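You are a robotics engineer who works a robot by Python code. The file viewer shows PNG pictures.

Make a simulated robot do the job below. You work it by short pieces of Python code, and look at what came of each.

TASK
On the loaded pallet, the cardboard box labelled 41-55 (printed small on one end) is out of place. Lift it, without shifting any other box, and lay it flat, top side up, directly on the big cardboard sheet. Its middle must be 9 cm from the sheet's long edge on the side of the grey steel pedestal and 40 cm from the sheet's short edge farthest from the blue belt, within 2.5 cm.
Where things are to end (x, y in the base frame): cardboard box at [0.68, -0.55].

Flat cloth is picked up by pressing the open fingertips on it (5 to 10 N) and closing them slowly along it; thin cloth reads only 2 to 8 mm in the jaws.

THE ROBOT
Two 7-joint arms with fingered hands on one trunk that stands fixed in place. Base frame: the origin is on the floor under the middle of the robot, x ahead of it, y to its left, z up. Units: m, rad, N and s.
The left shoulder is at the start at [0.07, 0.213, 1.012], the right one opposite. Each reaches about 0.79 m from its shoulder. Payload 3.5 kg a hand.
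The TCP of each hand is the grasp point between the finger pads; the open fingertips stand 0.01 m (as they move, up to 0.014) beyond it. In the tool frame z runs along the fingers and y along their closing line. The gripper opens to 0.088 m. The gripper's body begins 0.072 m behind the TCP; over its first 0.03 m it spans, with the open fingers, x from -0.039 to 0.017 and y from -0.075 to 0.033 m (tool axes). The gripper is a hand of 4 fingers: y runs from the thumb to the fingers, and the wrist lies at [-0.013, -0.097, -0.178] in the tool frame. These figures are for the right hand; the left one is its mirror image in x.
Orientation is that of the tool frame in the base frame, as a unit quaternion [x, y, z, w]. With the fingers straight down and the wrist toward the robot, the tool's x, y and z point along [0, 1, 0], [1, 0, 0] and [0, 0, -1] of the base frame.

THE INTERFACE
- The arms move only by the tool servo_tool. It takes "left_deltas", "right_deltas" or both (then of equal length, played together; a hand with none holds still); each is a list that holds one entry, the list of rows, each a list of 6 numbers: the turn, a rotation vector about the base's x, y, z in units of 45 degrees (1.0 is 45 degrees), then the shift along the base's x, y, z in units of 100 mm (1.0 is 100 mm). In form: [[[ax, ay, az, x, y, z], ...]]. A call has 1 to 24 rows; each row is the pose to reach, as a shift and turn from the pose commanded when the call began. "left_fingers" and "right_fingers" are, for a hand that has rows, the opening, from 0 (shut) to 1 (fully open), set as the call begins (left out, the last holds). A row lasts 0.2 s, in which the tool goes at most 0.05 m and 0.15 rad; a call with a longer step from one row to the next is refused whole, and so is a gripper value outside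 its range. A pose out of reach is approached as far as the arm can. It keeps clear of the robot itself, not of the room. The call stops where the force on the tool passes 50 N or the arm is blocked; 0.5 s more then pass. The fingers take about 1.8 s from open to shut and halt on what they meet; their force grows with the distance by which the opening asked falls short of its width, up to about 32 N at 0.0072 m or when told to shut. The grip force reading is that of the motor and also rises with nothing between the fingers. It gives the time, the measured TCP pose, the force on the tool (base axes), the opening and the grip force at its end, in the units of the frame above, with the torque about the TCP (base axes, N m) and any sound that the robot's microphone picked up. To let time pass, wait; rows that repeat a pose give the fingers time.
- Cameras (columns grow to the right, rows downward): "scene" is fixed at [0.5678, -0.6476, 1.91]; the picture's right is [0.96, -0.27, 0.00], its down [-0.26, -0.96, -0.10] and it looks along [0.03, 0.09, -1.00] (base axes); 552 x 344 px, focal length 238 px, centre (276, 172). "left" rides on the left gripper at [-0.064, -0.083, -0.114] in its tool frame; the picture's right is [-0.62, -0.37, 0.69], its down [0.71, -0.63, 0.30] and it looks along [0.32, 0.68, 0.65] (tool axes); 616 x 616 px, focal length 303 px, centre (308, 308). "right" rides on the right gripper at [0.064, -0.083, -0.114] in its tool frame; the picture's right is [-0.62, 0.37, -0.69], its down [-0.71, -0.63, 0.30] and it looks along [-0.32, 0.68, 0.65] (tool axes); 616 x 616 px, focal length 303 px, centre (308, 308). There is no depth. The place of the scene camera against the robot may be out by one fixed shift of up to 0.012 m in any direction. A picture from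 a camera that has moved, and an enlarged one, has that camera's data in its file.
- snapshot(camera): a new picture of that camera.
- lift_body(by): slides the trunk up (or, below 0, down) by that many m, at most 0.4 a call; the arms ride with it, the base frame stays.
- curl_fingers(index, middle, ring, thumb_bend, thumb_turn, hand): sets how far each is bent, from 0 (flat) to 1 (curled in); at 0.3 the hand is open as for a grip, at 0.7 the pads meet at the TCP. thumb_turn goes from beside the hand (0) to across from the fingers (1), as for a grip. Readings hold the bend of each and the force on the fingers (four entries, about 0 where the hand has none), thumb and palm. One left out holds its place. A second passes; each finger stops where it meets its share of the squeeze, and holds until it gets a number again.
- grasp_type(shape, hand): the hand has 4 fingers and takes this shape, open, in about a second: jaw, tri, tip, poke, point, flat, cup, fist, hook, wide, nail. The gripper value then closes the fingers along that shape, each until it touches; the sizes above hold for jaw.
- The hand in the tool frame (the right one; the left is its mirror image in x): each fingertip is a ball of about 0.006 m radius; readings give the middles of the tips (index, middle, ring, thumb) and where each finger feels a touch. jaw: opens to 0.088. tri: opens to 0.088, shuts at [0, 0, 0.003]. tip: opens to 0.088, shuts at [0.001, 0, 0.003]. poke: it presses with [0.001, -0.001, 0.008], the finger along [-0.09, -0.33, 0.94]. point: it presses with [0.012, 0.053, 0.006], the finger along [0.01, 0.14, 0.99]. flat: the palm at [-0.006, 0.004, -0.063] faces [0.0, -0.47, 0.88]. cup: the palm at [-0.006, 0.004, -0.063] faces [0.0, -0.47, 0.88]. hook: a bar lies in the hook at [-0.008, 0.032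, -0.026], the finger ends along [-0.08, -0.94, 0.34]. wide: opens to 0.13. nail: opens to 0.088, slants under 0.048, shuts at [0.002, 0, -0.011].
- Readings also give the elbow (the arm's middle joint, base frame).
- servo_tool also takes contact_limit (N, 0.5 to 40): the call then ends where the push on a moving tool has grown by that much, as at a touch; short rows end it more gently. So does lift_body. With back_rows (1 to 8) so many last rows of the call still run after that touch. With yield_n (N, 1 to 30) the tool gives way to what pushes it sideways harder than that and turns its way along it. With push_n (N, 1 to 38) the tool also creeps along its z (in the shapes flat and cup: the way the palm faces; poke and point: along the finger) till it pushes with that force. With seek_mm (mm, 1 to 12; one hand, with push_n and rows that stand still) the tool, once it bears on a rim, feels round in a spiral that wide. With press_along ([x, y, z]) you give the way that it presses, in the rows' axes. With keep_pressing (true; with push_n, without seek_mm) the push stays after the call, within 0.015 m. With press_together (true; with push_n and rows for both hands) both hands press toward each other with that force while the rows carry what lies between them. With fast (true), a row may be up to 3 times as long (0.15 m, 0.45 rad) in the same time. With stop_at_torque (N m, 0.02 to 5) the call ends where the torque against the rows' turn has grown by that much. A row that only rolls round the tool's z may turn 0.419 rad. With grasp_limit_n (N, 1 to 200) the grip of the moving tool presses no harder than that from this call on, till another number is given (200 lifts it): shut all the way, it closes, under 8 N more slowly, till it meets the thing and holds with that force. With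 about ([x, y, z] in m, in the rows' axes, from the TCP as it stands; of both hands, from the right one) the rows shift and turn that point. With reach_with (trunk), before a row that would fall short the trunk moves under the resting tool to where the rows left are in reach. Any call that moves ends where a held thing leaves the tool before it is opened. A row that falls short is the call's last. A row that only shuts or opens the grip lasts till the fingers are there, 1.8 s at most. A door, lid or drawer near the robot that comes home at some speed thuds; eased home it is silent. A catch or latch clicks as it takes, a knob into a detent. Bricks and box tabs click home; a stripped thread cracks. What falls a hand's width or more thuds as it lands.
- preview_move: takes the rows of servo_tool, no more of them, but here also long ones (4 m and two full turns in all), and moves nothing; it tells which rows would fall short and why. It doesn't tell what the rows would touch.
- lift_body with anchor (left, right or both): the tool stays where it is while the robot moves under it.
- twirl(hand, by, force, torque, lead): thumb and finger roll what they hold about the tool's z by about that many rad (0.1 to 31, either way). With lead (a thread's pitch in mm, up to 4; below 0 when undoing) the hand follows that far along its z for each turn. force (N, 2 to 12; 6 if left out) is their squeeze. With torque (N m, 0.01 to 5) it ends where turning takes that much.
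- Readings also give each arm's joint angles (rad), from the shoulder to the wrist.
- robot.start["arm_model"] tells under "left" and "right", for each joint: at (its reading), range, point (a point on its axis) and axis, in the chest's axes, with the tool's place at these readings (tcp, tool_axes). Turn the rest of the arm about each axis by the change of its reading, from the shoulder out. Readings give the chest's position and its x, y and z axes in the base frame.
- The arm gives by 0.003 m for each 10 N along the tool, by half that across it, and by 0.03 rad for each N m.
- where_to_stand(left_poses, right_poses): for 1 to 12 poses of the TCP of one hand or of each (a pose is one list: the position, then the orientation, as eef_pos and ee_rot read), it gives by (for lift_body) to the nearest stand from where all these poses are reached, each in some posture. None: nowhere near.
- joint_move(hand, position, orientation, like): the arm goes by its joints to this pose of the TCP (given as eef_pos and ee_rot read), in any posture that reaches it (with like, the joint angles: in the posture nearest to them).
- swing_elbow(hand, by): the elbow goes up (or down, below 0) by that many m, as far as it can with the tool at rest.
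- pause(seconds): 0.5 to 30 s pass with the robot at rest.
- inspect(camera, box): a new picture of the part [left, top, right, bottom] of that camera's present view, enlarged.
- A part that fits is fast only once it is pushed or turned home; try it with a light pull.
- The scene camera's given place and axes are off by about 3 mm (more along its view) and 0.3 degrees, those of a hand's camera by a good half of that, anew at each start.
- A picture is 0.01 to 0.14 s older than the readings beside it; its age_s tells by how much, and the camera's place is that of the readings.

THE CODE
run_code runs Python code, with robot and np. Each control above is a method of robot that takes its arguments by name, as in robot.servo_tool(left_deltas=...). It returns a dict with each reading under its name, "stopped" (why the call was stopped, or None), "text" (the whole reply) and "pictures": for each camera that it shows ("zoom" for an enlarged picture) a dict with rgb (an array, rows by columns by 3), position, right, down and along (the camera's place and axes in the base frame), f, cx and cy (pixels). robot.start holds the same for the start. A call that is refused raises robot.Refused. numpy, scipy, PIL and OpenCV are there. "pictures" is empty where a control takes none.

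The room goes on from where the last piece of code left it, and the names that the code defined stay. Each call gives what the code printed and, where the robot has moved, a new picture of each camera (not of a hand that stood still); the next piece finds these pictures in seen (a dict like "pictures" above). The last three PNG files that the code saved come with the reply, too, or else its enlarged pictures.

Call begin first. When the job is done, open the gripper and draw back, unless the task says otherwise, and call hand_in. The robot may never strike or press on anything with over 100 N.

Request:
begin()

```text
The code runs in /workdir/runs/start0.
time: 0.0
left_eef_pos: [0.4565, -0.0253, 0.8751]
left_ee_rot: [0.707, 0.707, 0.001, -0.001]
left_wrist_force: [0.4, -0.5, 0.7]
left_ft_torque: [-0.01, 0.0, -0.02]
left_opening: 0.0876
left_grip_force: 0.1
left_shape: jaw
left_bend: [0.3, 0.3, 0.3, 0.3, 0.97]
left_finger forces: [0.0, 0.0, 0.0, 0.0, 0.0, 0.0]
left_fingertips: [[-0.0046, 0.0486, 0.0016], [0.0085, 0.0502, 0.0033], [0.0229, 0.0501, -0.0002], [0.0003, -0.0498, 0.001]]
left_joint angles: [2.445, -0.047, 1.044, 1.943, 0.991, -0.028, 0.367]
left_elbow: [0.2692, 0.1737, 1.2285]
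right_eef_pos: [0.3052, -0.4593, 0.8855]
right_ee_rot: [0.707, 0.707, 0.0, -0.001]
right_wrist_force: [-0.5, 0.4, -0.4]
right_ft_torque: [0.03, 0.03, 0.01]
right_opening: 0.0875
right_grip_force: 0.0
right_shape: jaw
right_bend: [0.3, 0.3, 0.3, 0.3, 0.97]
right_finger forces: [0.0, 0.0, 0.1, 0.0, 0.1, 0.0]
right_fingertips: [[0.0049, 0.0492, 0.0019], [-0.0091, 0.0498, 0.0027], [-0.023, 0.0495, -0.0003], [-0.0003, -0.0494, 0.0011]]
right_joint angles: [2.866, 0.225, -1.314, 2.272, -0.86, -0.236, -0.93]
right_elbow: [0.1571, -0.3043, 1.2812]
trunk travel left (down, up): [-0.575, 0.265]
chest position: [0.0012, -0.0022, 1.0121]
chest axes: [[1.0, 0.0, -0.0022], [0.0, 1.0, 0.0015], [0.0022, -0.0015, 1.0]]
at 0 s; pictures: scene, right, left
```

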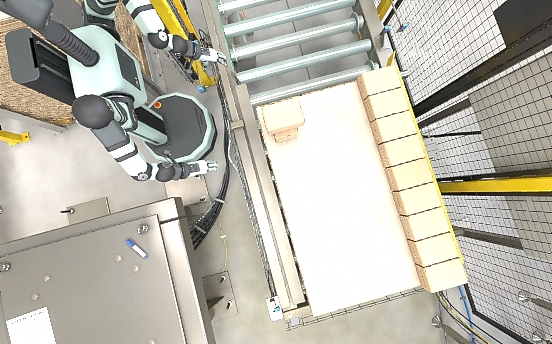

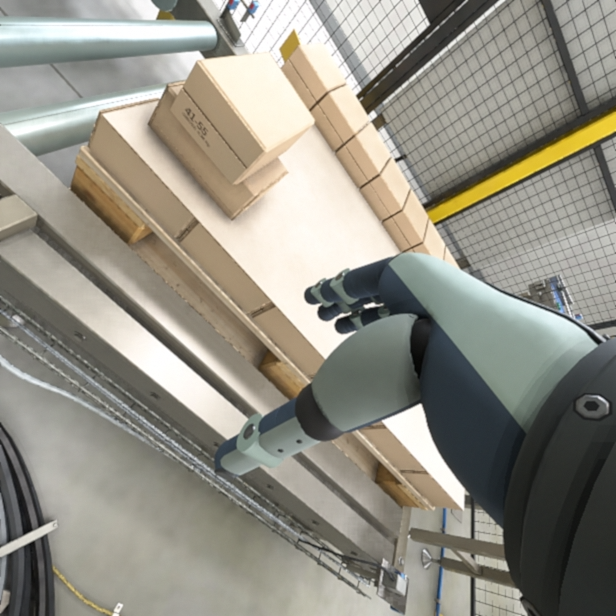

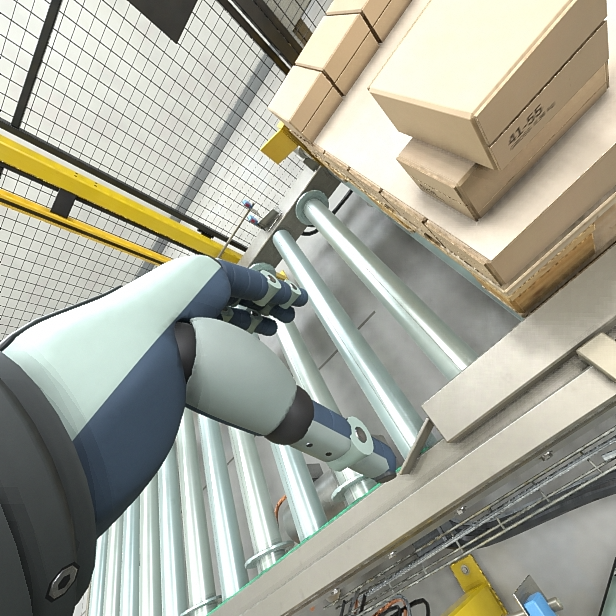

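```python
from PIL import Image
import json
st=robot.start
print(st.keys())
for k,p in st['pictures'].items():
    print(k,{a:(b if a!='rgb' else b.shape) for a,b in p.items()})
print(st['arm_model'])
P0=st['pictures']
def sv(p,name,scale=1):
    im=Image.fromarray(np.asarray(p['rgb']).astype('uint8'))
    if scale!=1: im=im.resize((int(im.width*scale),int(im.height*scale)),Image.LANCZOS)
    im.save(name)
r=robot.inspect(camera='scene',box=[240,70,340,160]); z1=r['pictures']['zoom']; sv(z1,'z1.png')
print(r['text'])
r=robot.inspect(camera='scene',box=[200,30,500,344]); z2=r['pictures']['zoom']; sv(z2,'z2.png')
r=robot.inspect(camera='right',box=[120,30,340,250]); z3=r['pictures']['zoom']; sv(z3,'z3.png')
for z in (z1,z2,z3): print({a:(b if a!='rgb' else b.shape) for a,b in z.items()})
```

```text
dict_keys(['stopped', 'text', 'time', 'left_eef_pos', 'left_ee_rot', 'left_wrist_force', 'left_ft_torque', 'left_opening', 'left_grip_force', 'left_shape', 'left_bend', 'left_finger forces', 'left_fingertips', 'left_joint angles', 'left_elbow', 'right_eef_pos', 'right_ee_rot', 'right_wrist_force', 'right_ft_torque', 'right_opening', 'right_grip_force', 'right_shape', 'right_bend', 'right_finger forces', 'right_fingertips', 'right_joint angles', 'right_elbow', 'trunk travel left (down, up)', 'chest position', 'chest axes', 'pictures', 'arm_model'])
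scene {'position': array([ 0.5678, -0.6476,  1.91  ]), 'right': array([ 0.9642, -0.265 ,  0.    ]), 'down': array([-0.2638, -0.9598, -0.0961]), 'along': array([ 0.0255,  0.0926, -0.9954]), 'f': 237.6, 'cx': 276.0, 'cy': 172.0, 'age_s': 0.049, 'rgb': (344, 552, 3)}
right {'position': array([ 0.2214, -0.3956,  1.0004]), 'right': array([ 0.3662, -0.622 ,  0.6922]), 'down': array([-0.6313, -0.7124, -0.3062]), 'along': array([ 0.6835, -0.3249, -0.6536]), 'f': 303.1, 'cx': 308.0, 'cy': 308.0, 'age_s': 0.022, 'rgb': (616, 616, 3)}
left {'position': array([ 0.3746, -0.0906,  0.9892]), 'right': array([-0.3687, -0.6183, -0.694 ]), 'down': array([-0.6303,  0.7151, -0.3022]), 'along': array([ 0.6832,  0.326 , -0.6535]), 'f': 303.1, 'cx': 308.0, 'cy': 308.0, 'age_s': 0.023, 'rgb': (616, 616, 3)}
{'left': {'at': [2.44608, -0.04782, 1.04388, 1.94203, 0.99152, -0.02845, 0.36617], 'range': [[-1.15192, 2.96706], [-0.40143, 2.56563], [-2.56563, 2.56563], [0.03491, 2.51327], [-1.46608, 1.46608], [-2.00713, 2.00713], [-3.00197, 3.00197]], 'point': [[0.0678, 0.147, 0.0001], [0.0678, 0.2145, 0.0], [0.1243, 0.2103, 0.068], [0.2666, 0.1757, 0.2165], [0.3107, -0.0092, 0.0991], [0.356, -0.0101, 0.0427], [0.3893, -0.0102, -0.001]], 'axis': [[0.0, -1.0, 0.0015], [-0.7691, 0.001, 0.6391], [-0.6384, 0.0466, -0.7683], [0.6801, 0.5015, -0.5347], [0.7256, -0.3568, 0.5883], [-0.285, -0.9341, -0.215], [-0.6054, 0.0015, 0.796]], 'slides': [False, False, False, False, False, False, False], 'tcp': [0.4536, -0.023, -0.1346], 'tool_axes': [[0.0001, 1.0, -0.0019], [1.0, -0.0001, 0.0044], [0.0044, -0.0019, -1.0]]}, 'right': {'at': [2.86583, 0.22567, -1.31476, 2.27294, -0.86027, -0.23649, -0.93078], 'range': [[-1.15192, 2.96706], [-0.40143, 2.56563], [-2.56563, 2.56563], [0.03491, 2.51327], [-1.46608, 1.46608], [-2.00713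, 2.00713], [-3.00197, 3.00197]], 'point': [[0.0678, -0.1438, 0.0005], [0.0678, -0.2113, 0.0006], [0.0911, -0.231, 0.0837], [0.1508, -0.3042, 0.2697], [0.1538, -0.4545, 0.1043], [0.2043, -0.4682, 0.0545], [0.2376, -0.4682, 0.0107]], 'axis': [[0.0, -1.0, 0.0015], [0.9628, -0.0004, -0.2701], [0.2632, -0.2222, 0.9388], [0.9467, 0.2466, -0.2071], [-0.3207, 0.7789, -0.5389], [-0.639, -0.5979, -0.4839], [0.6045, -0.0014, -0.7966]], 'slides': [False, False, False, False, False, False, False], 'tcp': [0.3018, -0.4559, -0.123], 'tool_axes': [[0.0001, 1.0, -0.0017], [1.0, -0.0001, 0.0034], [0.0034, -0.0017, -1.0]]}}
3.82 times; it has an f, cx and cy of its own
{'position': array([ 0.5678, -0.6476,  1.91  ]), 'right': array([ 0.9642, -0.265 ,  0.    ]), 'down': array([-0.2638, -0.9598, -0.0961]), 'along': array([ 0.0255,  0.0926, -0.9954]), 'f': 908.0, 'cx': 222.5, 'cy': 389.9, 'age_s': 0.049, 'rgb': (344, 552, 3)}
{'position': array([ 0.5678, -0.6476,  1.91  ]), 'right': array([ 0.9642, -0.265 ,  0.    ]), 'down': array([-0.2638, -0.9598, -0.0961]), 'along': array([ 0.0255,  0.0926, -0.9954]), 'f': 260.3, 'cx': 249.6, 'cy': 155.6, 'age_s': 0.049, 'rgb': (344, 552, 3)}
{'position': array([ 0.2214, -0.3956,  1.0004]), 'right': array([ 0.3662, -0.622 ,  0.6922]), 'down': array([-0.6313, -0.7124, -0.3062]), 'along': array([ 0.6835, -0.3249, -0.6536]), 'f': 848.7, 'cx': 526.4, 'cy': 778.4, 'age_s': 0.022, 'rgb': (616, 616, 3)}
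at 0 s; pictures: z1.png, z2.png, z3.png
```

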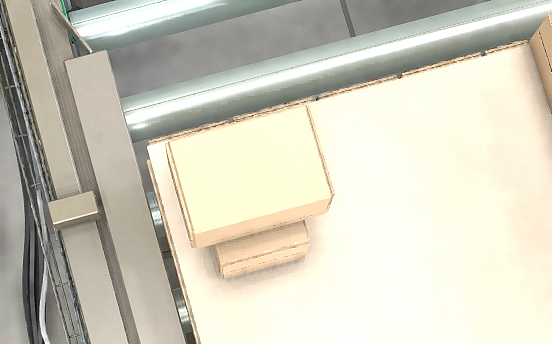

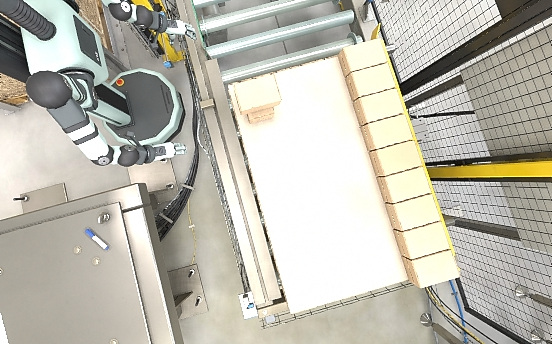

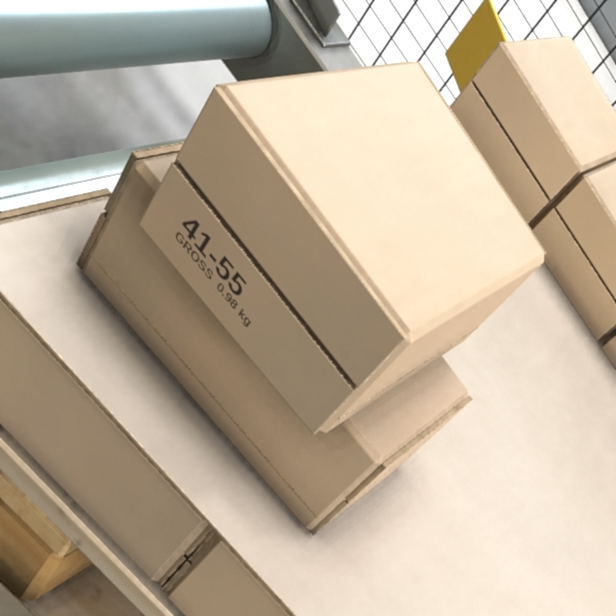

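```python
r=robot.inspect(camera='left',box=[356,0,616,260]); z4=r['pictures']['zoom']; sv(z4,'z4.png',1.6)
sv(z3,'z3.png',1.6)
r=robot.inspect(camera='scene',box=[250,88,330,146]); z1=r['pictures']['zoom']; sv(z1,'z1.png',2)
for z in (z1,z4): print({a:(b if a!='rgb' else b.shape) for a,b in z.items()})
```

```text
{'position': array([ 0.5678, -0.6476,  1.91  ]), 'right': array([ 0.9642, -0.265 ,  0.    ]), 'down': array([-0.2638, -0.9598, -0.0961]), 'along': array([ 0.0255,  0.0926, -0.9954]), 'f': 1409.0, 'cx': 193.0, 'cy': 498.2, 'age_s': 0.049, 'rgb': (344, 552, 3)}
{'position': array([ 0.3746, -0.0906,  0.9892]), 'right': array([-0.3687, -0.6183, -0.694 ]), 'down': array([-0.6303,  0.7151, -0.3022]), 'along': array([ 0.6832,  0.326 , -0.6535]), 'f': 718.1, 'cx': -113.7, 'cy': 729.7, 'age_s': 0.023, 'rgb': (616, 616, 3)}
at 0 s; pictures: z4.png, z3.png, z1.png
```

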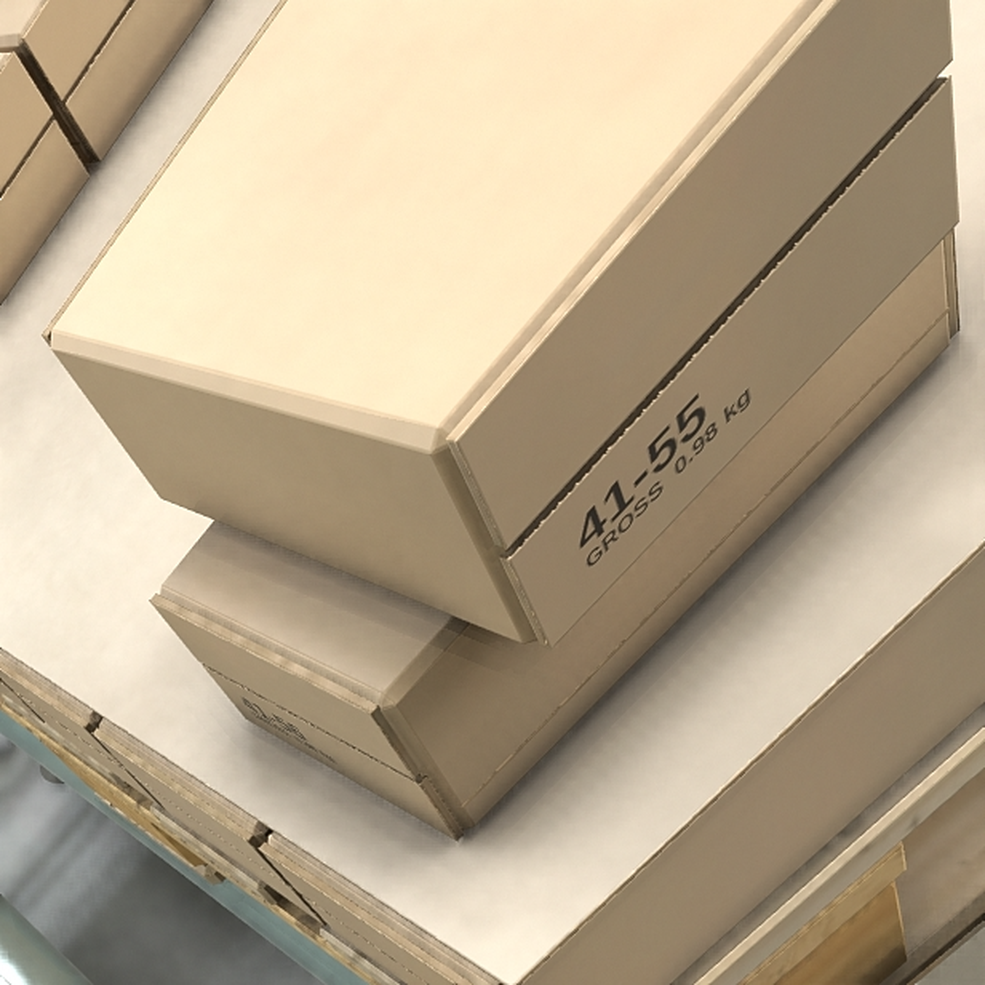

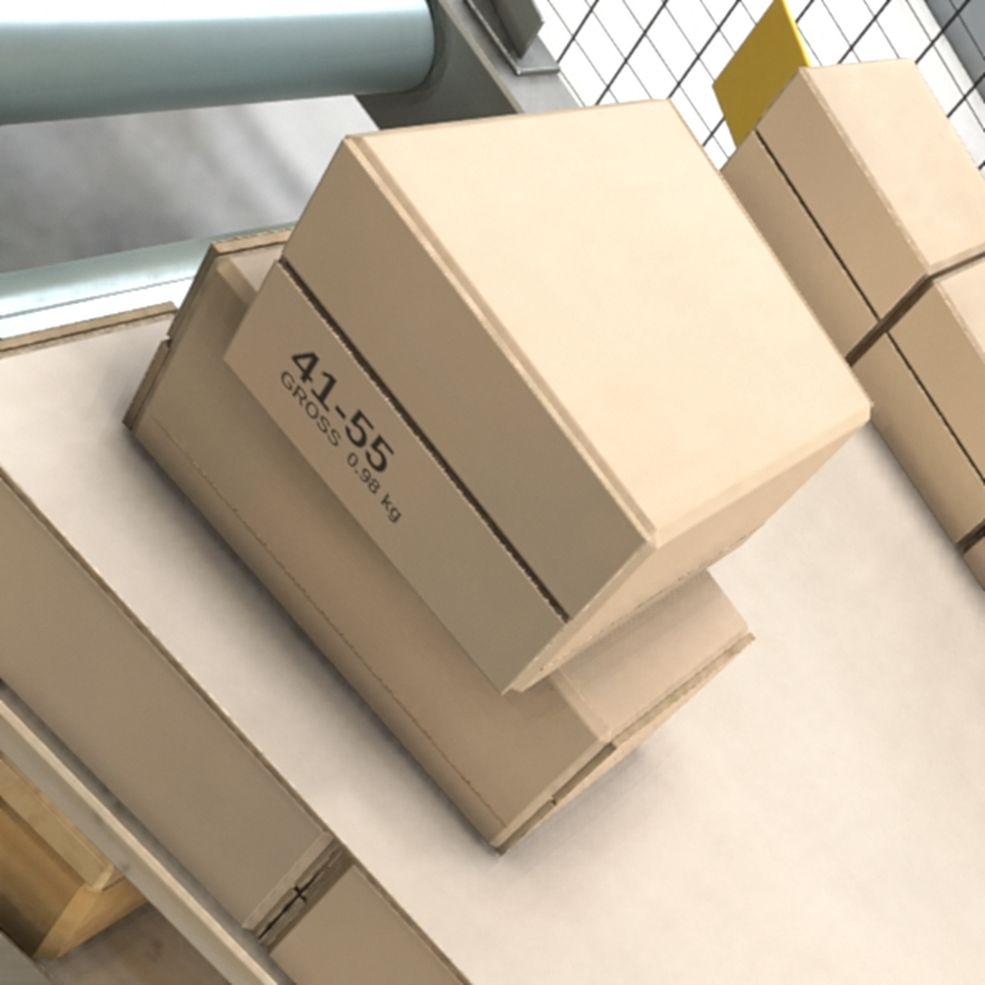

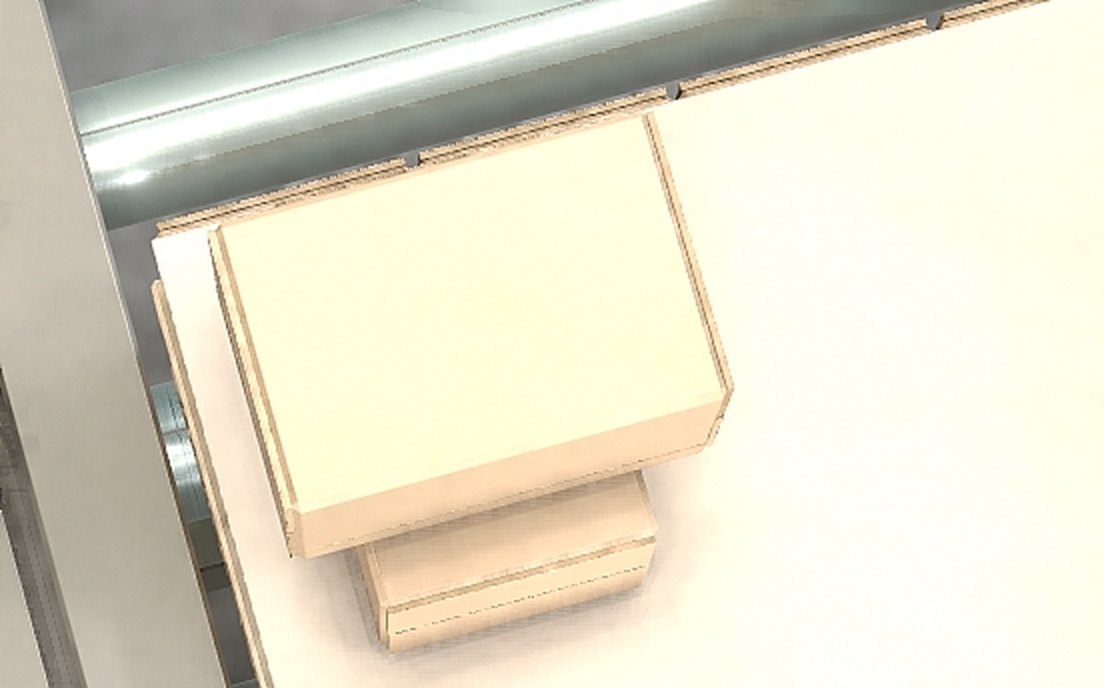

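```python
def ray(p,u,v,s=1):
    u=u/s; v=v/s
    d=np.array(p['along'])+np.array(p['right'])*(u-p['cx'])/p['f']+np.array(p['down'])*(v-p['cy'])/p['f']
    return np.array(p['position']),d/np.linalg.norm(d)
def tri(*rays):
    A=np.zeros((3,3));b=np.zeros(3)
    for o,d in rays:
        M=np.eye(3)-np.outer(d,d);A+=M;b+=M@o
    x=np.linalg.solve(A,b)
    return np.round(x,4),np.round([np.linalg.norm((np.eye(3)-np.outer(d,d))@(x-o)) for o,d in rays],4)
def onz(r,z):
    o,d=r; return np.round(o+d*(z-o[2])/d[2],4)
def proj(p,X):
    d=np.array(X)-np.array(p['position']); z=d@p['along']
    return np.array([p['cx']+p['f']*(d@p['right'])/z,p['cy']+p['f']*(d@p['down'])/z])
L=lambda u,v:ray(z4,u,v,1.6); R=lambda u,v:ray(z3,u,v,1.6); S=lambda u,v:ray(z1,u,v,2)
print('top near-left',tri(L(452,436),R(346,137),S(210,230)))
print('top far-left',tri(L(45,335),R(668,99),S(650,112)))
print('top near-right',tri(R(652,543),S(291,510)))
print('top far-right',tri(R(872,412),S(733,390)))
print('bot near-left',tri(L(548,645),R(224,360)))
print('bot near-right',tri(L(958,222),R(507,692),S(290,556)))
print('lower top near-left',tri(L(378,710),R(214,243)))
print('lower bot near-left',tri(L(460,838),R(124,422)))
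print('lower bot near-right',tri(L(958,332),R(500,852),S(388,652)))
print('lower top near-right',tri(R(612,745),S(386,612)))
print('lower top far-right',tri(R(753,637),S(656,540)))
r=robot.inspect(camera='left',box=[405,170,465,225]); z5=r['pictures']['zoom']; sv(z5,'z5.png',1.3)
```

```text
top near-left (array([ 0.6112, -0.2151,  0.7625]), array([0.0018, 0.0042, 0.0054]))
top far-left (array([ 0.8033, -0.2146,  0.7609]), array([0.0023, 0.0038, 0.0059]))
top near-right (array([ 0.6129, -0.3381,  0.7598]), array([0.0043, 0.0043]))
top far-right (array([ 0.805 , -0.3376,  0.7581]), array([0.0048, 0.0048]))
bot near-left (array([ 0.6132, -0.2178,  0.6771]), array([0.0011, 0.0011]))
bot near-right (array([ 0.6099, -0.337 ,  0.6819]), array([0.0002, 0.0044, 0.0044]))
lower top near-left (array([ 0.6455, -0.184 ,  0.6766]), array([0.0002, 0.0002]))
lower bot near-left (array([ 0.6464, -0.1833,  0.5944]), array([0.0002, 0.0002]))
lower bot near-right (array([ 0.6448, -0.3716,  0.5979]), array([0.0005, 0.0035, 0.0037]))
lower top near-right (array([ 0.6445, -0.3706,  0.6756]), array([0.0038, 0.0038]))
lower top far-right (array([ 0.7697, -0.3711,  0.6747]), array([0.0042, 0.0042]))
at 0 s; pictures: z5.png
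```

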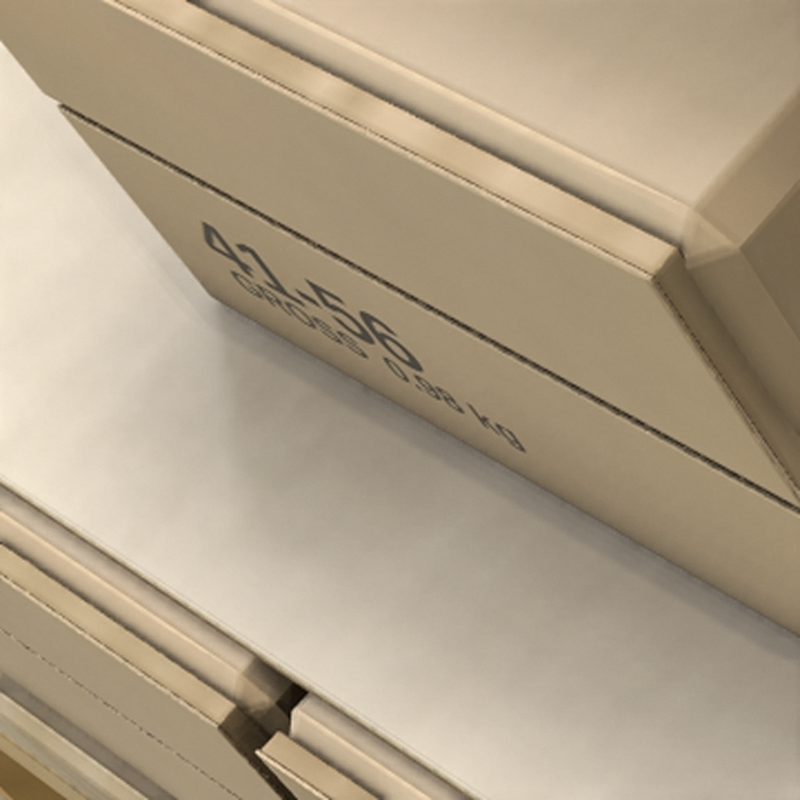

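```python
sc=P0['scene']
for n,(u,v) in dict(nearleft=(257.5,106.5),nearright=(313,316),farright=(420,287)).items(): print(n,onz(ray(sc,u,v),0.595))
print('sheet corner',tri(L(520,985),S(153,240)), onz(S(153,240),0.595), onz(S(1045,2),0.595), onz(S(275,685),0.595))
print('left cam sheet edges',onz(L(535,965),0.595),onz(L(985,545),0.595),onz(L(0,648),0.595),onz(L(500,972),0.595))
print('right cam sheet edges',onz(R(0,468),0.595),onz(R(470,983),0.595),onz(R(0,356),0.595),onz(R(175,314),0.595))
def show(r,h='right'):
    print({k:v for k,v in r.items() if k.startswith(h) or k in('stopped','time','chest position')})
r=robot.grasp_type(shape='wide',hand='right'); show(r)
print(r['text'])
```

```text
nearleft [ 0.5992 -0.1348  0.595 ]
nearright [ 0.5875 -1.3095  0.595 ]
farright [ 1.1764 -1.3197  0.595 ]
sheet corner (array([ 0.5871, -0.1497,  0.604 ]), array([0.0044, 0.0044])) [ 0.5903 -0.1429  0.595 ] [ 1.0384 -0.1425  0.595 ] [ 0.5901 -0.3684  0.595 ]
left cam sheet edges [ 0.5899 -0.1615  0.595 ] [ 0.5892 -0.3181  0.595 ] [ 0.9468 -0.1505  0.595 ] [ 0.5968 -0.1538  0.595 ]
right cam sheet edges [ 0.5867 -0.1862  0.595 ] [ 0.5859 -0.4042  0.595 ] [ 0.6211 -0.1532  0.595 ] [ 0.7059 -0.1528  0.595 ]
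{'stopped': None, 'time': 0.9, 'right_eef_pos': [0.3054, -0.459, 0.8856], 'right_ee_rot': [0.707, 0.707, 0.0, -0.001], 'right_wrist_force': [0.6, -0.1, 0.2], 'right_ft_torque': [0.01, -0.01, 0.03], 'right_opening': 0.1195, 'right_grip_force': 0.1, 'right_shape': 'wide', 'right_bend': [0.12, 0.16, 0.14, 0.0, 1.0], 'right_finger forces': [0.0, 0.0, 0.1, 0.1, 0.0, 0.0], 'right_fingertips': [[0.0054, 0.0693, -0.0102], [-0.0088, 0.0702, -0.0108], [-0.0235, 0.0692, -0.0118], [-0.0008, -0.0705, -0.0125]], 'right_joint angles': [2.866, 0.225, -1.312, 2.272, -0.86, -0.237, -0.929], 'right_elbow': [0.1571, -0.3043, 1.2812], 'chest position': [0.0011, -0.0022, 1.0121]}
time: 0.9
left_eef_pos: [0.4566, -0.025, 0.8755]
left_ee_rot: [0.707, 0.707, 0.0, -0.002]
left_wrist_force: [0.1, -0.5, 0.7]
left_ft_torque: [-0.03, 0.03, 0.01]
left_opening: 0.0876
left_grip_force: 0.0
left_shape: jaw
left_bend: [0.3, 0.3, 0.3, 0.3, 0.97]
left_finger forces: [0.0, 0.0, 0.0, 0.0, 0.0, 0.0]
left_fingertips: [[-0.0046, 0.0486, 0.0016], [0.0085, 0.0502, 0.0033], [0.0229, 0.0501, -0.0002], [0.0003, -0.0498, 0.001]]
left_joint angles: [2.447, -0.047, 1.044, 1.941, 0.991, -0.031, 0.363]
left_elbow: [0.2692, 0.1737, 1.2285]
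right_eef_pos: [0.3054, -0.459, 0.8856]
right_ee_rot: [0.707, 0.707, 0.0, -0.001]
right_wrist_force: [0.6, -0.1, 0.2]
right_ft_torque: [0.01, -0.01, 0.03]
right_opening: 0.1195
right_grip_force: 0.1
right_shape: wide
right_bend: [0.12, 0.16, 0.14, 0.0, 1.0]
right_finger forces: [0.0, 0.0, 0.1, 0.1, 0.0, 0.0]
right_fingertips: [[0.0054, 0.0693, -0.0102], [-0.0088, 0.0702, -0.0108], [-0.0235, 0.0692, -0.0118], [-0.0008, -0.0705, -0.0125]]
right_joint angles: [2.866, 0.225, -1.312, 2.272, -0.86, -0.237, -0.929]
right_elbow: [0.1571, -0.3043, 1.2812]
trunk travel left (down, up): [-0.575, 0.265]
chest position: [0.0011, -0.0022, 1.0121]
chest axes: [[1.0, 0.0, -0.0022], [0.0, 1.0, 0.0015], [0.0022, -0.0015, 1.0]]
at 1 s; pictures: scene, right
```

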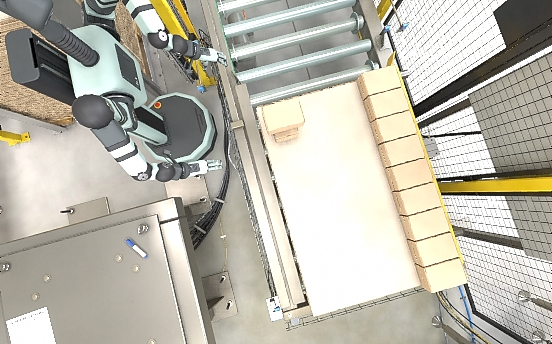

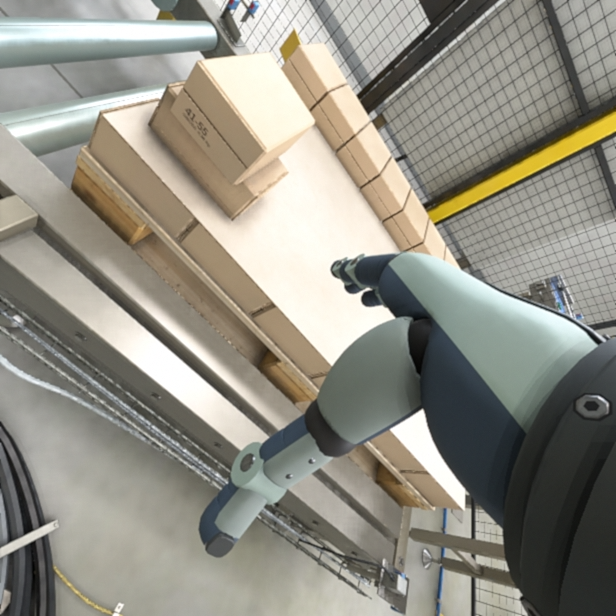

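```python
def hs(r,h='right'):
    print('open',r[h+'_opening'],'bend',r[h+'_bend'],'tips',r[h+'_fingertips'],'ff',r[h+'_finger forces'],'gf',r[h+'_grip_force'])
r=robot.pause(seconds=1); hs(r)
for b in (0.1,0.05,0.0):
    r=robot.curl_fingers(index=b,middle=b,ring=b,thumb_bend=0.0,thumb_turn=1.0,hand='right'); hs(r)
r=robot.snapshot(camera='right'); sv(r['pictures']['right'],'a.png')
r=robot.grasp_type(shape='wide',hand='right'); hs(r)
for g in (1.0,0.95,0.9,0.8,0.6,1.0):
    r=robot.servo_tool(right_deltas=[[[0]*6]*3],right_fingers=g); print(g,end=' ');hs(r)
```

```text
open 0.1296 bend [0.13, 0.15, 0.12, 0.0, 1.0] tips [[0.005, 0.0711, -0.0116], [-0.0091, 0.0714, -0.0105], [-0.0236, 0.0712, -0.0145], [-0.0007, -0.0713, -0.0128]] ff [0.0, 0.0, 0.0, 0.0, 0.0, 0.0] gf 0.1
open 0.1228 bend [0.1, 0.1, 0.1, 0.01, 0.95] tips [[0.0077, 0.0723, -0.0103], [-0.0098, 0.0772, -0.0077], [-0.0263, 0.0734, -0.011], [0.0018, -0.0662, -0.0064]] ff [0.0, 0.1, 0.0, 0.1, 0.0, 0.1] gf 0.1
open 0.1277 bend [0.04, 0.05, 0.05, 0.01, 0.95] tips [[0.0091, 0.0769, -0.0154], [-0.0098, 0.0832, -0.01], [-0.0266, 0.0784, -0.016], [0.0018, -0.0662, -0.0064]] ff [0.0, 0.1, 0.0, 0.0, 0.1, 0.0] gf 0.1
open 0.1318 bend [0.0, 0.0, 0.01, 0.01, 0.95] tips [[0.01, 0.0807, -0.0185], [-0.009, 0.0889, -0.0161], [-0.0266, 0.082, -0.0206], [0.0018, -0.0662, -0.0064]] ff [0.0, 0.0, 0.1, 0.0, 0.0, 0.1] gf 0.1
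open 0.1265 bend [0.14, 0.17, 0.14, 0.0, 1.0] tips [[0.0055, 0.0686, -0.0107], [-0.0092, 0.0682, -0.0083], [-0.0236, 0.0688, -0.0117], [-0.0007, -0.07, -0.0125]] ff [0.0, 0.1, 0.1, 0.0, 0.0, 0.0] gf 0.1
1.0 open 0.1294 bend [0.13, 0.15, 0.12, 0.0, 1.0] tips [[0.0048, 0.0703, -0.0119], [-0.0089, 0.0716, -0.0107], [-0.0233, 0.0707, -0.0141], [0.0004, -0.0711, -0.0136]] ff [0.0, 0.0, 0.1, 0.0, 0.1, 0.0] gf 0.1
0.95 open 0.1235 bend [0.16, 0.18, 0.15, 0.0, 1.0] tips [[0.0054, 0.0681, -0.0093], [-0.0095, 0.0678, -0.0076], [-0.0233, 0.0683, -0.012], [0.0001, -0.068, -0.0098]] ff [0.0, 0.1, 0.0, 0.0, 0.0, 0.1] gf 0.1
0.9 open 0.1151 bend [0.25, 0.22, 0.18, 0.03, 1.0] tips [[0.0054, 0.0584, -0.0046], [-0.0082, 0.0608, -0.0048], [-0.0226, 0.0642, -0.0095], [-0.0004, -0.0551, -0.0025]] ff [0.0, 0.1, 0.0, 0.1, 0.0, 0.1] gf 0.2
0.8 open 0.1029 bend [0.25, 0.25, 0.24, 0.05, 0.99] tips [[0.005, 0.0581, -0.0016], [-0.0087, 0.0588, -0.0011], [-0.0229, 0.0574, -0.0034], [0.0004, -0.0579, -0.0028]] ff [0.0, 0.0, 0.1, 0.1, 0.0, 0.0] gf 0.1
0.6 open 0.0775 bend [0.34, 0.35, 0.35, 0.35, 0.98] tips [[0.0048, 0.0455, 0.0028], [-0.0087, 0.0458, 0.0024], [-0.0229, 0.0454, -0.0006], [0.0004, -0.0463, 0.0009]] ff [0.1, 0.0, 0.0, 0.0, 0.0, 0.1] gf 0.0
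1.0 open 0.1289 bend [0.13, 0.15, 0.12, 0.0, 1.0] tips [[0.0048, 0.0708, -0.0124], [-0.009, 0.0707, -0.011], [-0.023, 0.0705, -0.0142], [0.0013, -0.0698, -0.0135]] ff [0.0, 0.0, 0.0, 0.1, 0.0, 0.0] gf 0.2
at 15 s; pictures: scene, right, a.png
```

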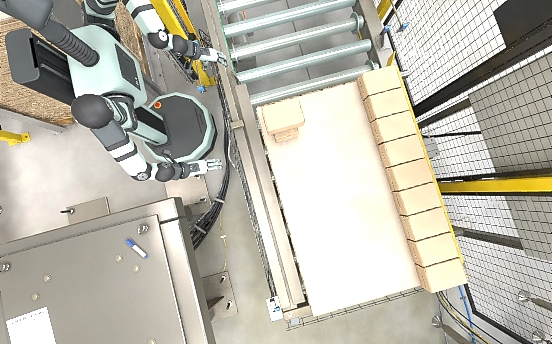

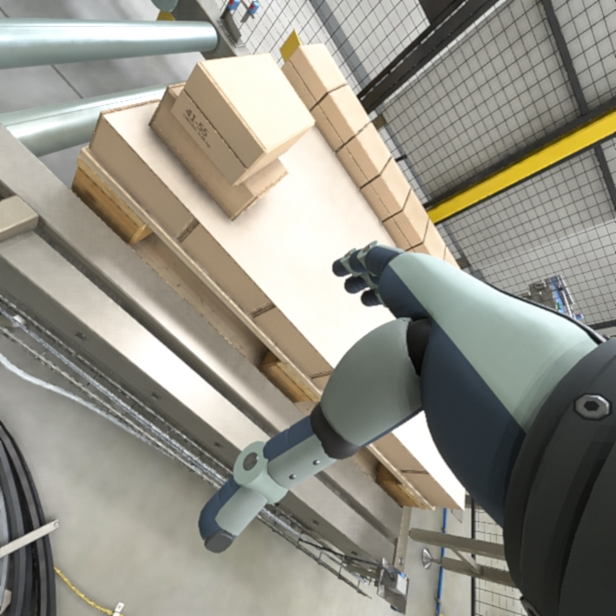

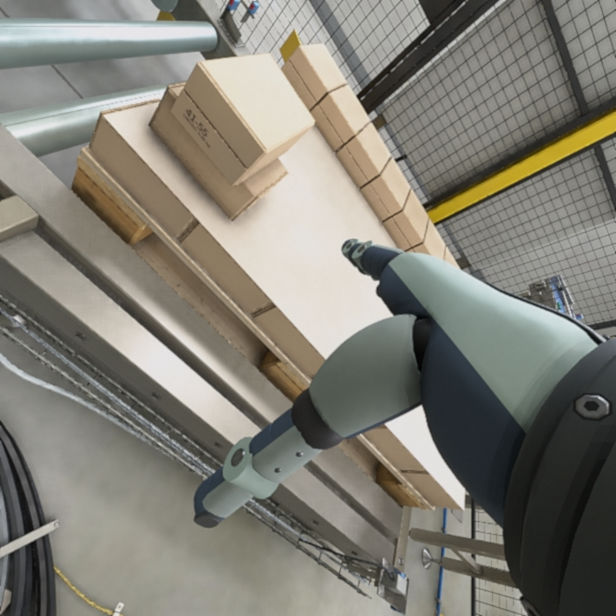

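```python
from scipy.spatial.transform import Rotation as Rot
from scipy.optimize import least_squares
AM=st['arm_model']
def fk(h,q):
    m=AM[h]; Rm=np.eye(3); t=np.zeros(3); pts=[]
    for i in range(7):
        p=np.array(m['point'][i]); a=np.array(m['axis'][i]); a/=np.linalg.norm(a)
        pts.append(Rm@p+t)
        Ri=Rot.from_rotvec(a*(q[i]-m['at'][i])).as_matrix()
        t=t+Rm@(p-Ri@p); Rm=Rm@Ri
    return Rm@np.array(m['tcp'])+t, Rm@np.array(m['tool_axes']).T, np.array(pts)
def ik(h,pos,Rt,cz,q0=None,n=12):
    m=AM[h]; lo,hi=np.array(m['range']).T; c=np.array([0.0012,-0.0022,cz]); out=[]
    rng=np.random.default_rng(0)
    for k in range(n):
        s=np.array(q0 if q0 is not None else m['at']) if k==0 else lo+(hi-lo)*rng.random(7)
        def f(q):
            p,Rq,_=fk(h,q); return np.r_[(p+c-pos),0.2*Rot.from_matrix(Rq@Rt.T).as_rotvec(),0.002*((q-(lo+hi)/2)/((hi-lo)/2))**3]
        s=least_squares(f,np.clip(s,lo+.03,hi-.03),bounds=(lo+.02,hi-.02),max_nfev=60)
        out.append((np.linalg.norm(s.fun[:6]),s.x,fk(h,s.x)[2][3]+c))
    return sorted(out,key=lambda o:o[0])
Rd=np.array([[0,1,0],[1,0,0],[0,0,-1.]]).T
def Rz(d): return Rot.from_euler('z',d,degrees=True).as_matrix()
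def Ry(d): return Rot.from_euler('y',d,degrees=True).as_matrix()
def Rx(d): return Rot.from_euler('x',d,degrees=True).as_matrix()
def ori(sgn,tilt,yaw=0): return Rz(yaw)@Ry(-tilt)@Rz(90*sgn)@Rd
def pose(p,Rt): return list(map(float,p))+list(map(float,Rot.from_matrix(Rt).as_quat()))
W=np.array([-0.013,-0.097,-0.178])
for sgn in (-1,1):
  for tilt in (20,25,30,35,40,45):
    Rt=ori(sgn,tilt); tipc=np.array([-0.005,0,-0.01])
    pk=np.array([0.707,-0.277,0.735])-Rt@tipc
    res=[]
    res.append(robot.where_to_stand(right_poses=[pose(pk,Rt)])['text'][:70])
    d=[np.hypot(*(pk+Rt@W-[0.069,-0.2135,0])[:2]).round(3)]
    for yaw in (0,-30,-60,-90,30):
        R2=ori(sgn,tilt,yaw); pl=np.array([0.68,-0.55,0.655])-R2@tipc
        d.append(np.hypot(*(pl+R2@W-[0.069,-0.2135,0])[:2]).round(3))
    print(sgn,tilt,d,res)
# thumb joints in tool frame (wide)
pr=seen['right']; rr=robot.pause(seconds=0.5); Rn=Rot.from_quat(rr['right_ee_rot']).as_matrix(); pn=np.array(rr['right_eef_pos'])
for n,(u,v),x in (('IP',(251,462),0.008),('tip',(216,535),0.0),('MCP',(325,425),0.0),('mid',(290,452),0.0),('idx tip',(340,268),0.005),('idxDIP',(356,260),0.008),('idxPIP',(372,250),0.012)):
    o,d=ray(pr,u,v); o=Rn.T@(o-pn); d=Rn.T@d; print(n,(o+d*(x-o[0])/d[0]).round(4))
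```

```text
-1 20 [np.float64(0.574), np.float64(0.596), np.float64(0.642), np.float64(0.702), np.float64(0.758), np.float64(0.581)] ['by: None']
-1 25 [np.float64(0.561), np.float64(0.584), np.float64(0.629), np.float64(0.692), np.float64(0.754), np.float64(0.574)] ['by: -0.1']
-1 30 [np.float64(0.548), np.float64(0.573), np.float64(0.617), np.float64(0.682), np.float64(0.749), np.float64(0.568)] ['by: -0.1']
-1 35 [np.float64(0.536), np.float64(0.562), np.float64(0.605), np.float64(0.674), np.float64(0.746), np.float64(0.563)] ['by: -0.1']
-1 40 [np.float64(0.525), np.float64(0.552), np.float64(0.594), np.float64(0.665), np.float64(0.742), np.float64(0.558)] ['by: -0.1']
-1 45 [np.float64(0.515), np.float64(0.542), np.float64(0.584), np.float64(0.658), np.float64(0.739), np.float64(0.553)] ['by: -0.1']
1 20 [np.float64(0.61), np.float64(0.709), np.float64(0.653), np.float64(0.607), np.float64(0.588), np.float64(0.76)] ['by: None']
1 25 [np.float64(0.596), np.float64(0.698), np.float64(0.639), np.float64(0.595), np.float64(0.582), np.float64(0.755)] ['by: None']
1 30 [np.float64(0.583), np.float64(0.688), np.float64(0.626), np.float64(0.583), np.float64(0.576), np.float64(0.75)] ['by: None']
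1 35 [np.float64(0.571), np.float64(0.678), np.float64(0.613), np.float64(0.572), np.float64(0.57), np.float64(0.745)] ['by: None']
1 40 [np.float64(0.56), np.float64(0.669), np.float64(0.601), np.float64(0.561), np.float64(0.565), np.float64(0.741)] ['by: -0.1']
1 45 [np.float64(0.549), np.float64(0.66), np.float64(0.59), np.float64(0.551), np.float64(0.56), np.float64(0.737)] ['by: -0.1']
IP [ 0.008  -0.056  -0.0242]
tip [ 0.     -0.075  -0.0121]
MCP [ 0.     -0.0386 -0.042 ]
mid [ 0.     -0.048  -0.0303]
idx tip [ 0.005   0.0741 -0.0083]
idxDIP [ 0.008   0.0655 -0.0263]
idxPIP [ 0.012   0.057  -0.0426]
at 16 s; pictures: scene
```

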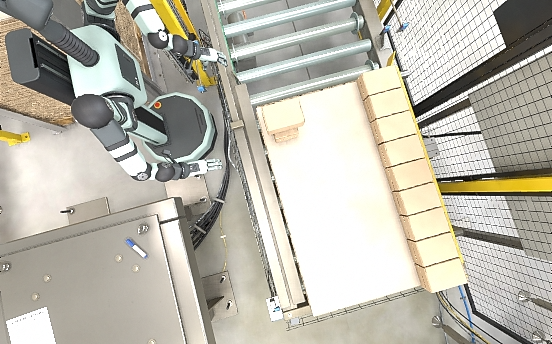

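```python
last=robot.pause(seconds=0.5)
def cur(h): return np.array(last[h+'_eef_pos']),Rot.from_quat(last[h+'_ee_rot']).as_matrix()
def rows_for(dp,rv,step=0.03,astep=0.1,hold=0,n=None):
    if n is None: n=int(max(1,np.ceil(np.linalg.norm(dp)/step),np.ceil(np.linalg.norm(rv)/astep)))
    rows=[list(map(float,np.r_[rv*(i/n)/(np.pi/4),dp*(i/n)/0.1])) for i in range(1,n+1)]
    return rows+[rows[-1]]*hold
def delta(h,p=None,Rt=None):
    p0,R0=cur(h)
    dp=np.zeros(3) if p is None else np.array(p)-p0
    rv=np.zeros(3) if Rt is None else Rot.from_matrix(Rt@R0.T).as_rotvec()
    return dp,rv
def rep(r,h):
    print('t',r['time'],'stop',r['stopped'],'pos',r[h+'_eef_pos'],'rot',r[h+'_ee_rot'],'F',r[h+'_wrist_force'],'T',r[h+'_ft_torque'],'elbow',r[h+'_elbow'],'q',r[h+'_joint angles'],'chest',r['chest position'][2])
def rel(h,dp,rv=(0,0,0),step=0.03,astep=0.1,hold=0,n=None,quiet=False,**kw):
    global last
    rows=rows_for(np.array(dp,float),np.array(rv,float),step,astep,hold,n)
    assert len(rows)<=24,len(rows)
    last=robot.servo_tool(**{h+'_deltas':[rows]},**kw)
    if not quiet: rep(last,h)
    return last
def go(h,p=None,Rt=None,**kw):
    dp,rv=delta(h,p,Rt); return rel(h,dp,rv,**kw)
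def prev(h,p=None,Rt=None,step=0.03,astep=0.1):
    dp,rv=delta(h,p,Rt); r=robot.preview_move(**{h+'_deltas':[rows_for(dp,rv,step,astep)]}); print(r['text']); return r
RL=Rx(-20)@Rz(-95)@Rd
prev('left',[0.42,-0.03,0.89],RL)
```

```text
every row is in reach
left fingertips at the last pose, as now bent (base frame): [[0.411, -0.076, 0.905], [0.424, -0.078, 0.905], [0.438, -0.078, 0.908], [0.424, 0.017, 0.872]]
at 16 s; pictures: scene
```

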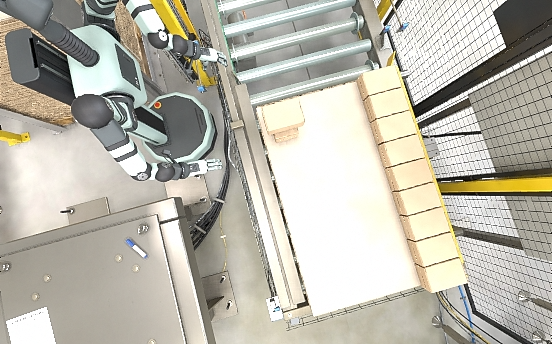

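```python
r=go('left',[0.42,-0.03,0.89],RL)
p=robot.snapshot(camera='left')['pictures']['left']
c=proj(p,cur('right')[0]+[0,0,0.05]); print(c)
b=[int(c[0]-80),int(c[1]-80),int(c[0]+80),int(c[1]+80)]
b=[max(0,b[0]),max(0,b[1]),min(616,b[2]),min(616,b[3])]
zh=robot.inspect(camera='left',box=b)['pictures']['zoom']; sv(zh,'zh.png',1.5)
```

```text
t 18.7 stop stopped in row 10 (left hand): the arm was blocked (forearm on something outside); the commanded pose is now the measured one pos [0.4396, -0.0278, 0.8812] rot [0.914, 0.397, 0.004, 0.084] F [-0.4, 1.7, -1.1] T [-0.04, 0.01, 0.07] elbow [0.278, 0.3014, 1.2013] q [2.365, 0.379, 0.958, 2.162, 0.461, 0.197, -0.529] chest 1.0121
[ 676.30165975 -451.74856233]
Traceback (most recent call last):
  File "code8", line 7, in <module>
    zh=robot.inspect(camera='left',box=b)['pictures']['zoom']; sv(zh,'zh.png',1.5)
       ~~~~~~~~~~~~~^^^^^^^^^^^^^^^^^^^^^
Refused: -371 is not a number from 0 to 616
at 19 s; pictures: scene, left
```

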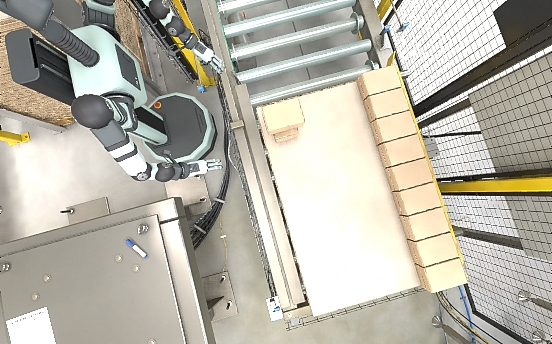

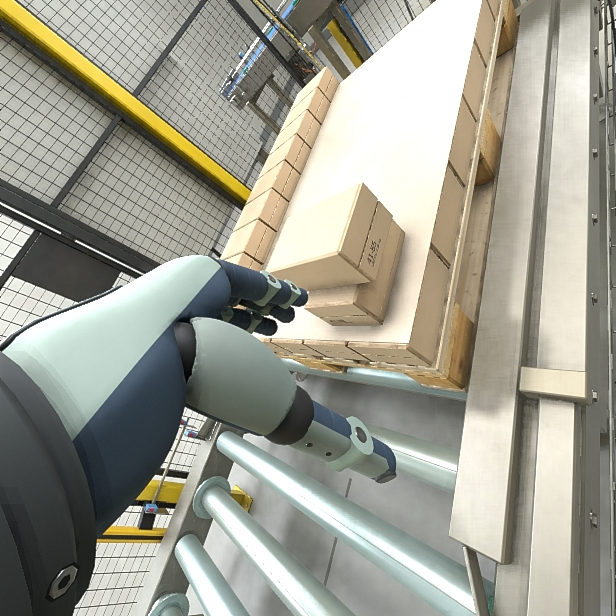

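```python
print(last['text'])
za=robot.inspect(camera='scene',box=[90,0,250,100])['pictures']['zoom']; sv(za,'za.png',2)
im=Image.fromarray(P0['scene']['rgb'].astype('uint8')).crop((90,0,250,100)).resize((1104,688),Image.LANCZOS); im.save('zb.png')
pts=fk('left',last['left_joint angles'])[2]+np.array(last['chest position']); print(pts.round(3)); print([ (proj(za,p)*2).round() for p in pts])
```

```text
time: 18.7
left_eef_pos: [0.4396, -0.0278, 0.8812]
left_ee_rot: [0.914, 0.397, 0.004, 0.084]
left_wrist_force: [-0.4, 1.7, -1.1]
left_ft_torque: [-0.04, 0.01, 0.07]
left_opening: 0.0876
left_grip_force: 0.1
left_shape: jaw
left_bend: [0.3, 0.3, 0.3, 0.3, 0.97]
left_finger forces: [0.1, 0.0, 0.0, 0.1, 0.0, 0.0]
left_fingertips: [[-0.0046, 0.0486, 0.0016], [0.0085, 0.0502, 0.0033], [0.0229, 0.0501, -0.0002], [0.0003, -0.0498, 0.001]]
left_joint angles: [2.365, 0.379, 0.958, 2.162, 0.461, 0.197, -0.529]
left_elbow: [0.278, 0.3014, 1.2013]
right_eef_pos: [0.3057, -0.4574, 0.8867]
right_ee_rot: [0.707, 0.707, 0.001, -0.002]
right_wrist_force: [0.5, 0.0, -0.3]
right_ft_torque: [-0.01, 0.0, 0.01]
right_opening: 0.1289
right_grip_force: 0.1
right_shape: wide
right_bend: [0.13, 0.15, 0.12, 0.0, 1.0]
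right_finger forces: [0.0, 0.1, 0.1, 0.1, 0.0, 0.1]
right_fingertips: [[0.0048, 0.0708, -0.0124], [-0.009, 0.0707, -0.011], [-0.023, 0.0705, -0.0142], [0.0013, -0.0698, -0.0135]]
right_joint angles: [2.869, 0.222, -1.318, 2.278, -0.86, -0.241, -0.93]
right_elbow: [0.1537, -0.3037, 1.28]
left joints allow a turn about the tool's z of: [2.793, -1.571]
the left forearm leant on something, up to 14 N
trunk travel left (down, up): [-0.575, 0.265]
chest position: [0.0013, -0.0026, 1.0121]
chest axes: [[1.0, -0.0001, -0.0023], [0.0001, 1.0, 0.002], [0.0023, -0.002, 1.0]]
stops so far: 1
stopped in row 10 (left hand): the arm was blocked (forearm on something outside); the commanded pose is now the measured one
[[0.069 0.144 1.012]
 [0.069 0.212 1.012]
 [0.127 0.245 1.071]
 [0.279 0.299 1.203]
 [0.339 0.11  1.1  ]
 [0.363 0.073 1.042]
 [0.39  0.044 1.005]]
[array([ 98., 255.]), array([ 76., 150.]), array([88., -5.]), array([ 178., -410.]), array([490.,  78.]), array([595., 204.]), array([678., 281.])]
at 19 s; pictures: za.png, zb.png
```

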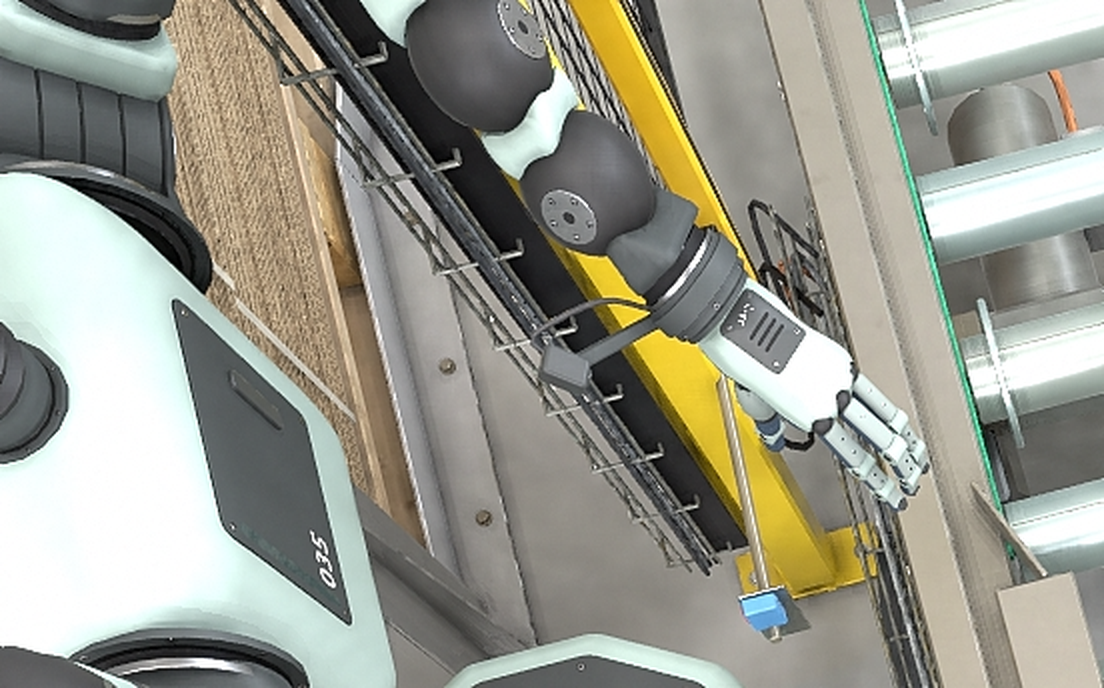

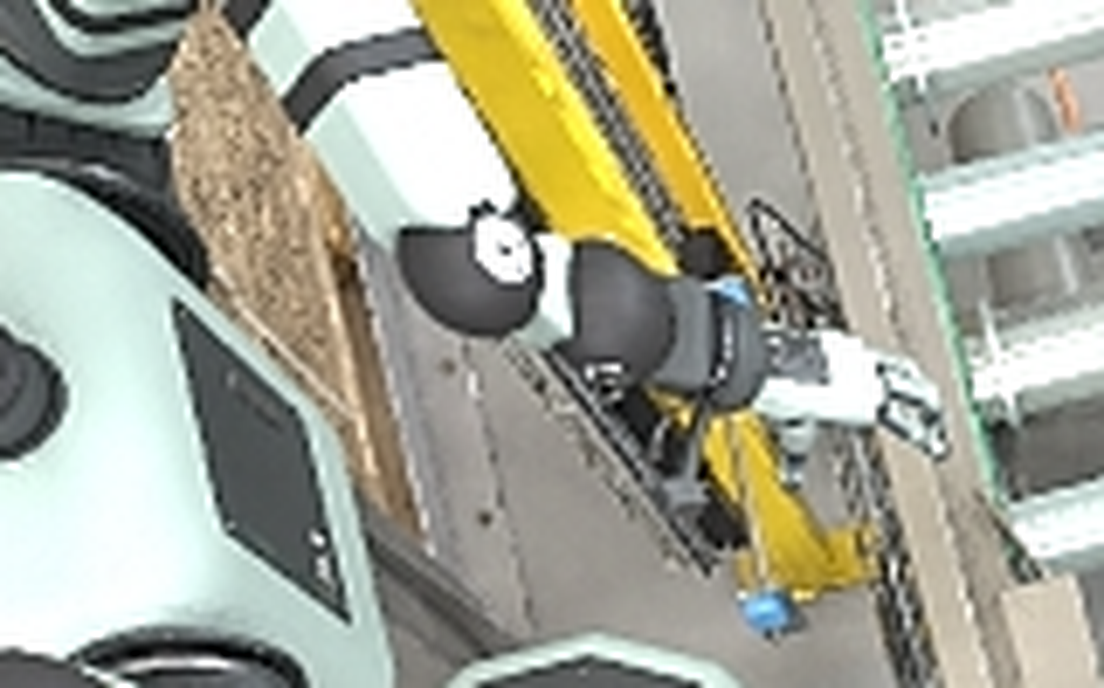

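```python
pL0=np.array(st['left_eef_pos']); RL0=Rot.from_quat(st['left_ee_rot']).as_matrix()
dp,rv=delta('left',pL0,RL0)
r=rel('left',dp*0.3,rv*0.3,astep=0.06); print([l for l in r['text'].split('\n') if 'leant' in l or 'stop' in l])
if r['stopped'] is None and r['left_elbow'][1]<0.30:
    r=go('left',pL0,RL0,astep=0.06); print([l for l in r['text'].split('\n') if 'leant' in l or 'stop' in l])
```

```text
t 20.5 stop None pos [0.4452, -0.0256, 0.88] rot [0.863, 0.501, 0.005, 0.062] F [-0.6, 0.0, -0.7] T [0.0, -0.03, -0.01] elbow [0.2734, 0.2612, 1.2228] q [2.424, 0.246, 0.983, 2.152, 0.632, 0.218, -0.19] chest 1.0121
['the left forearm leant on something, up to 4 N', 'stops so far: 1']
t 22.8 stop None pos [0.4568, -0.0262, 0.8755] rot [0.707, 0.707, -0.002, -0.002] F [0.0, -0.4, 0.6] T [-0.01, 0.01, -0.05] elbow [0.2628, 0.1699, 1.2318] q [2.468, -0.061, 1.026, 1.946, 0.962, -0.044, 0.38] chest 1.0121
['stops so far: 1']
at 23 s; pictures: scene, left
```

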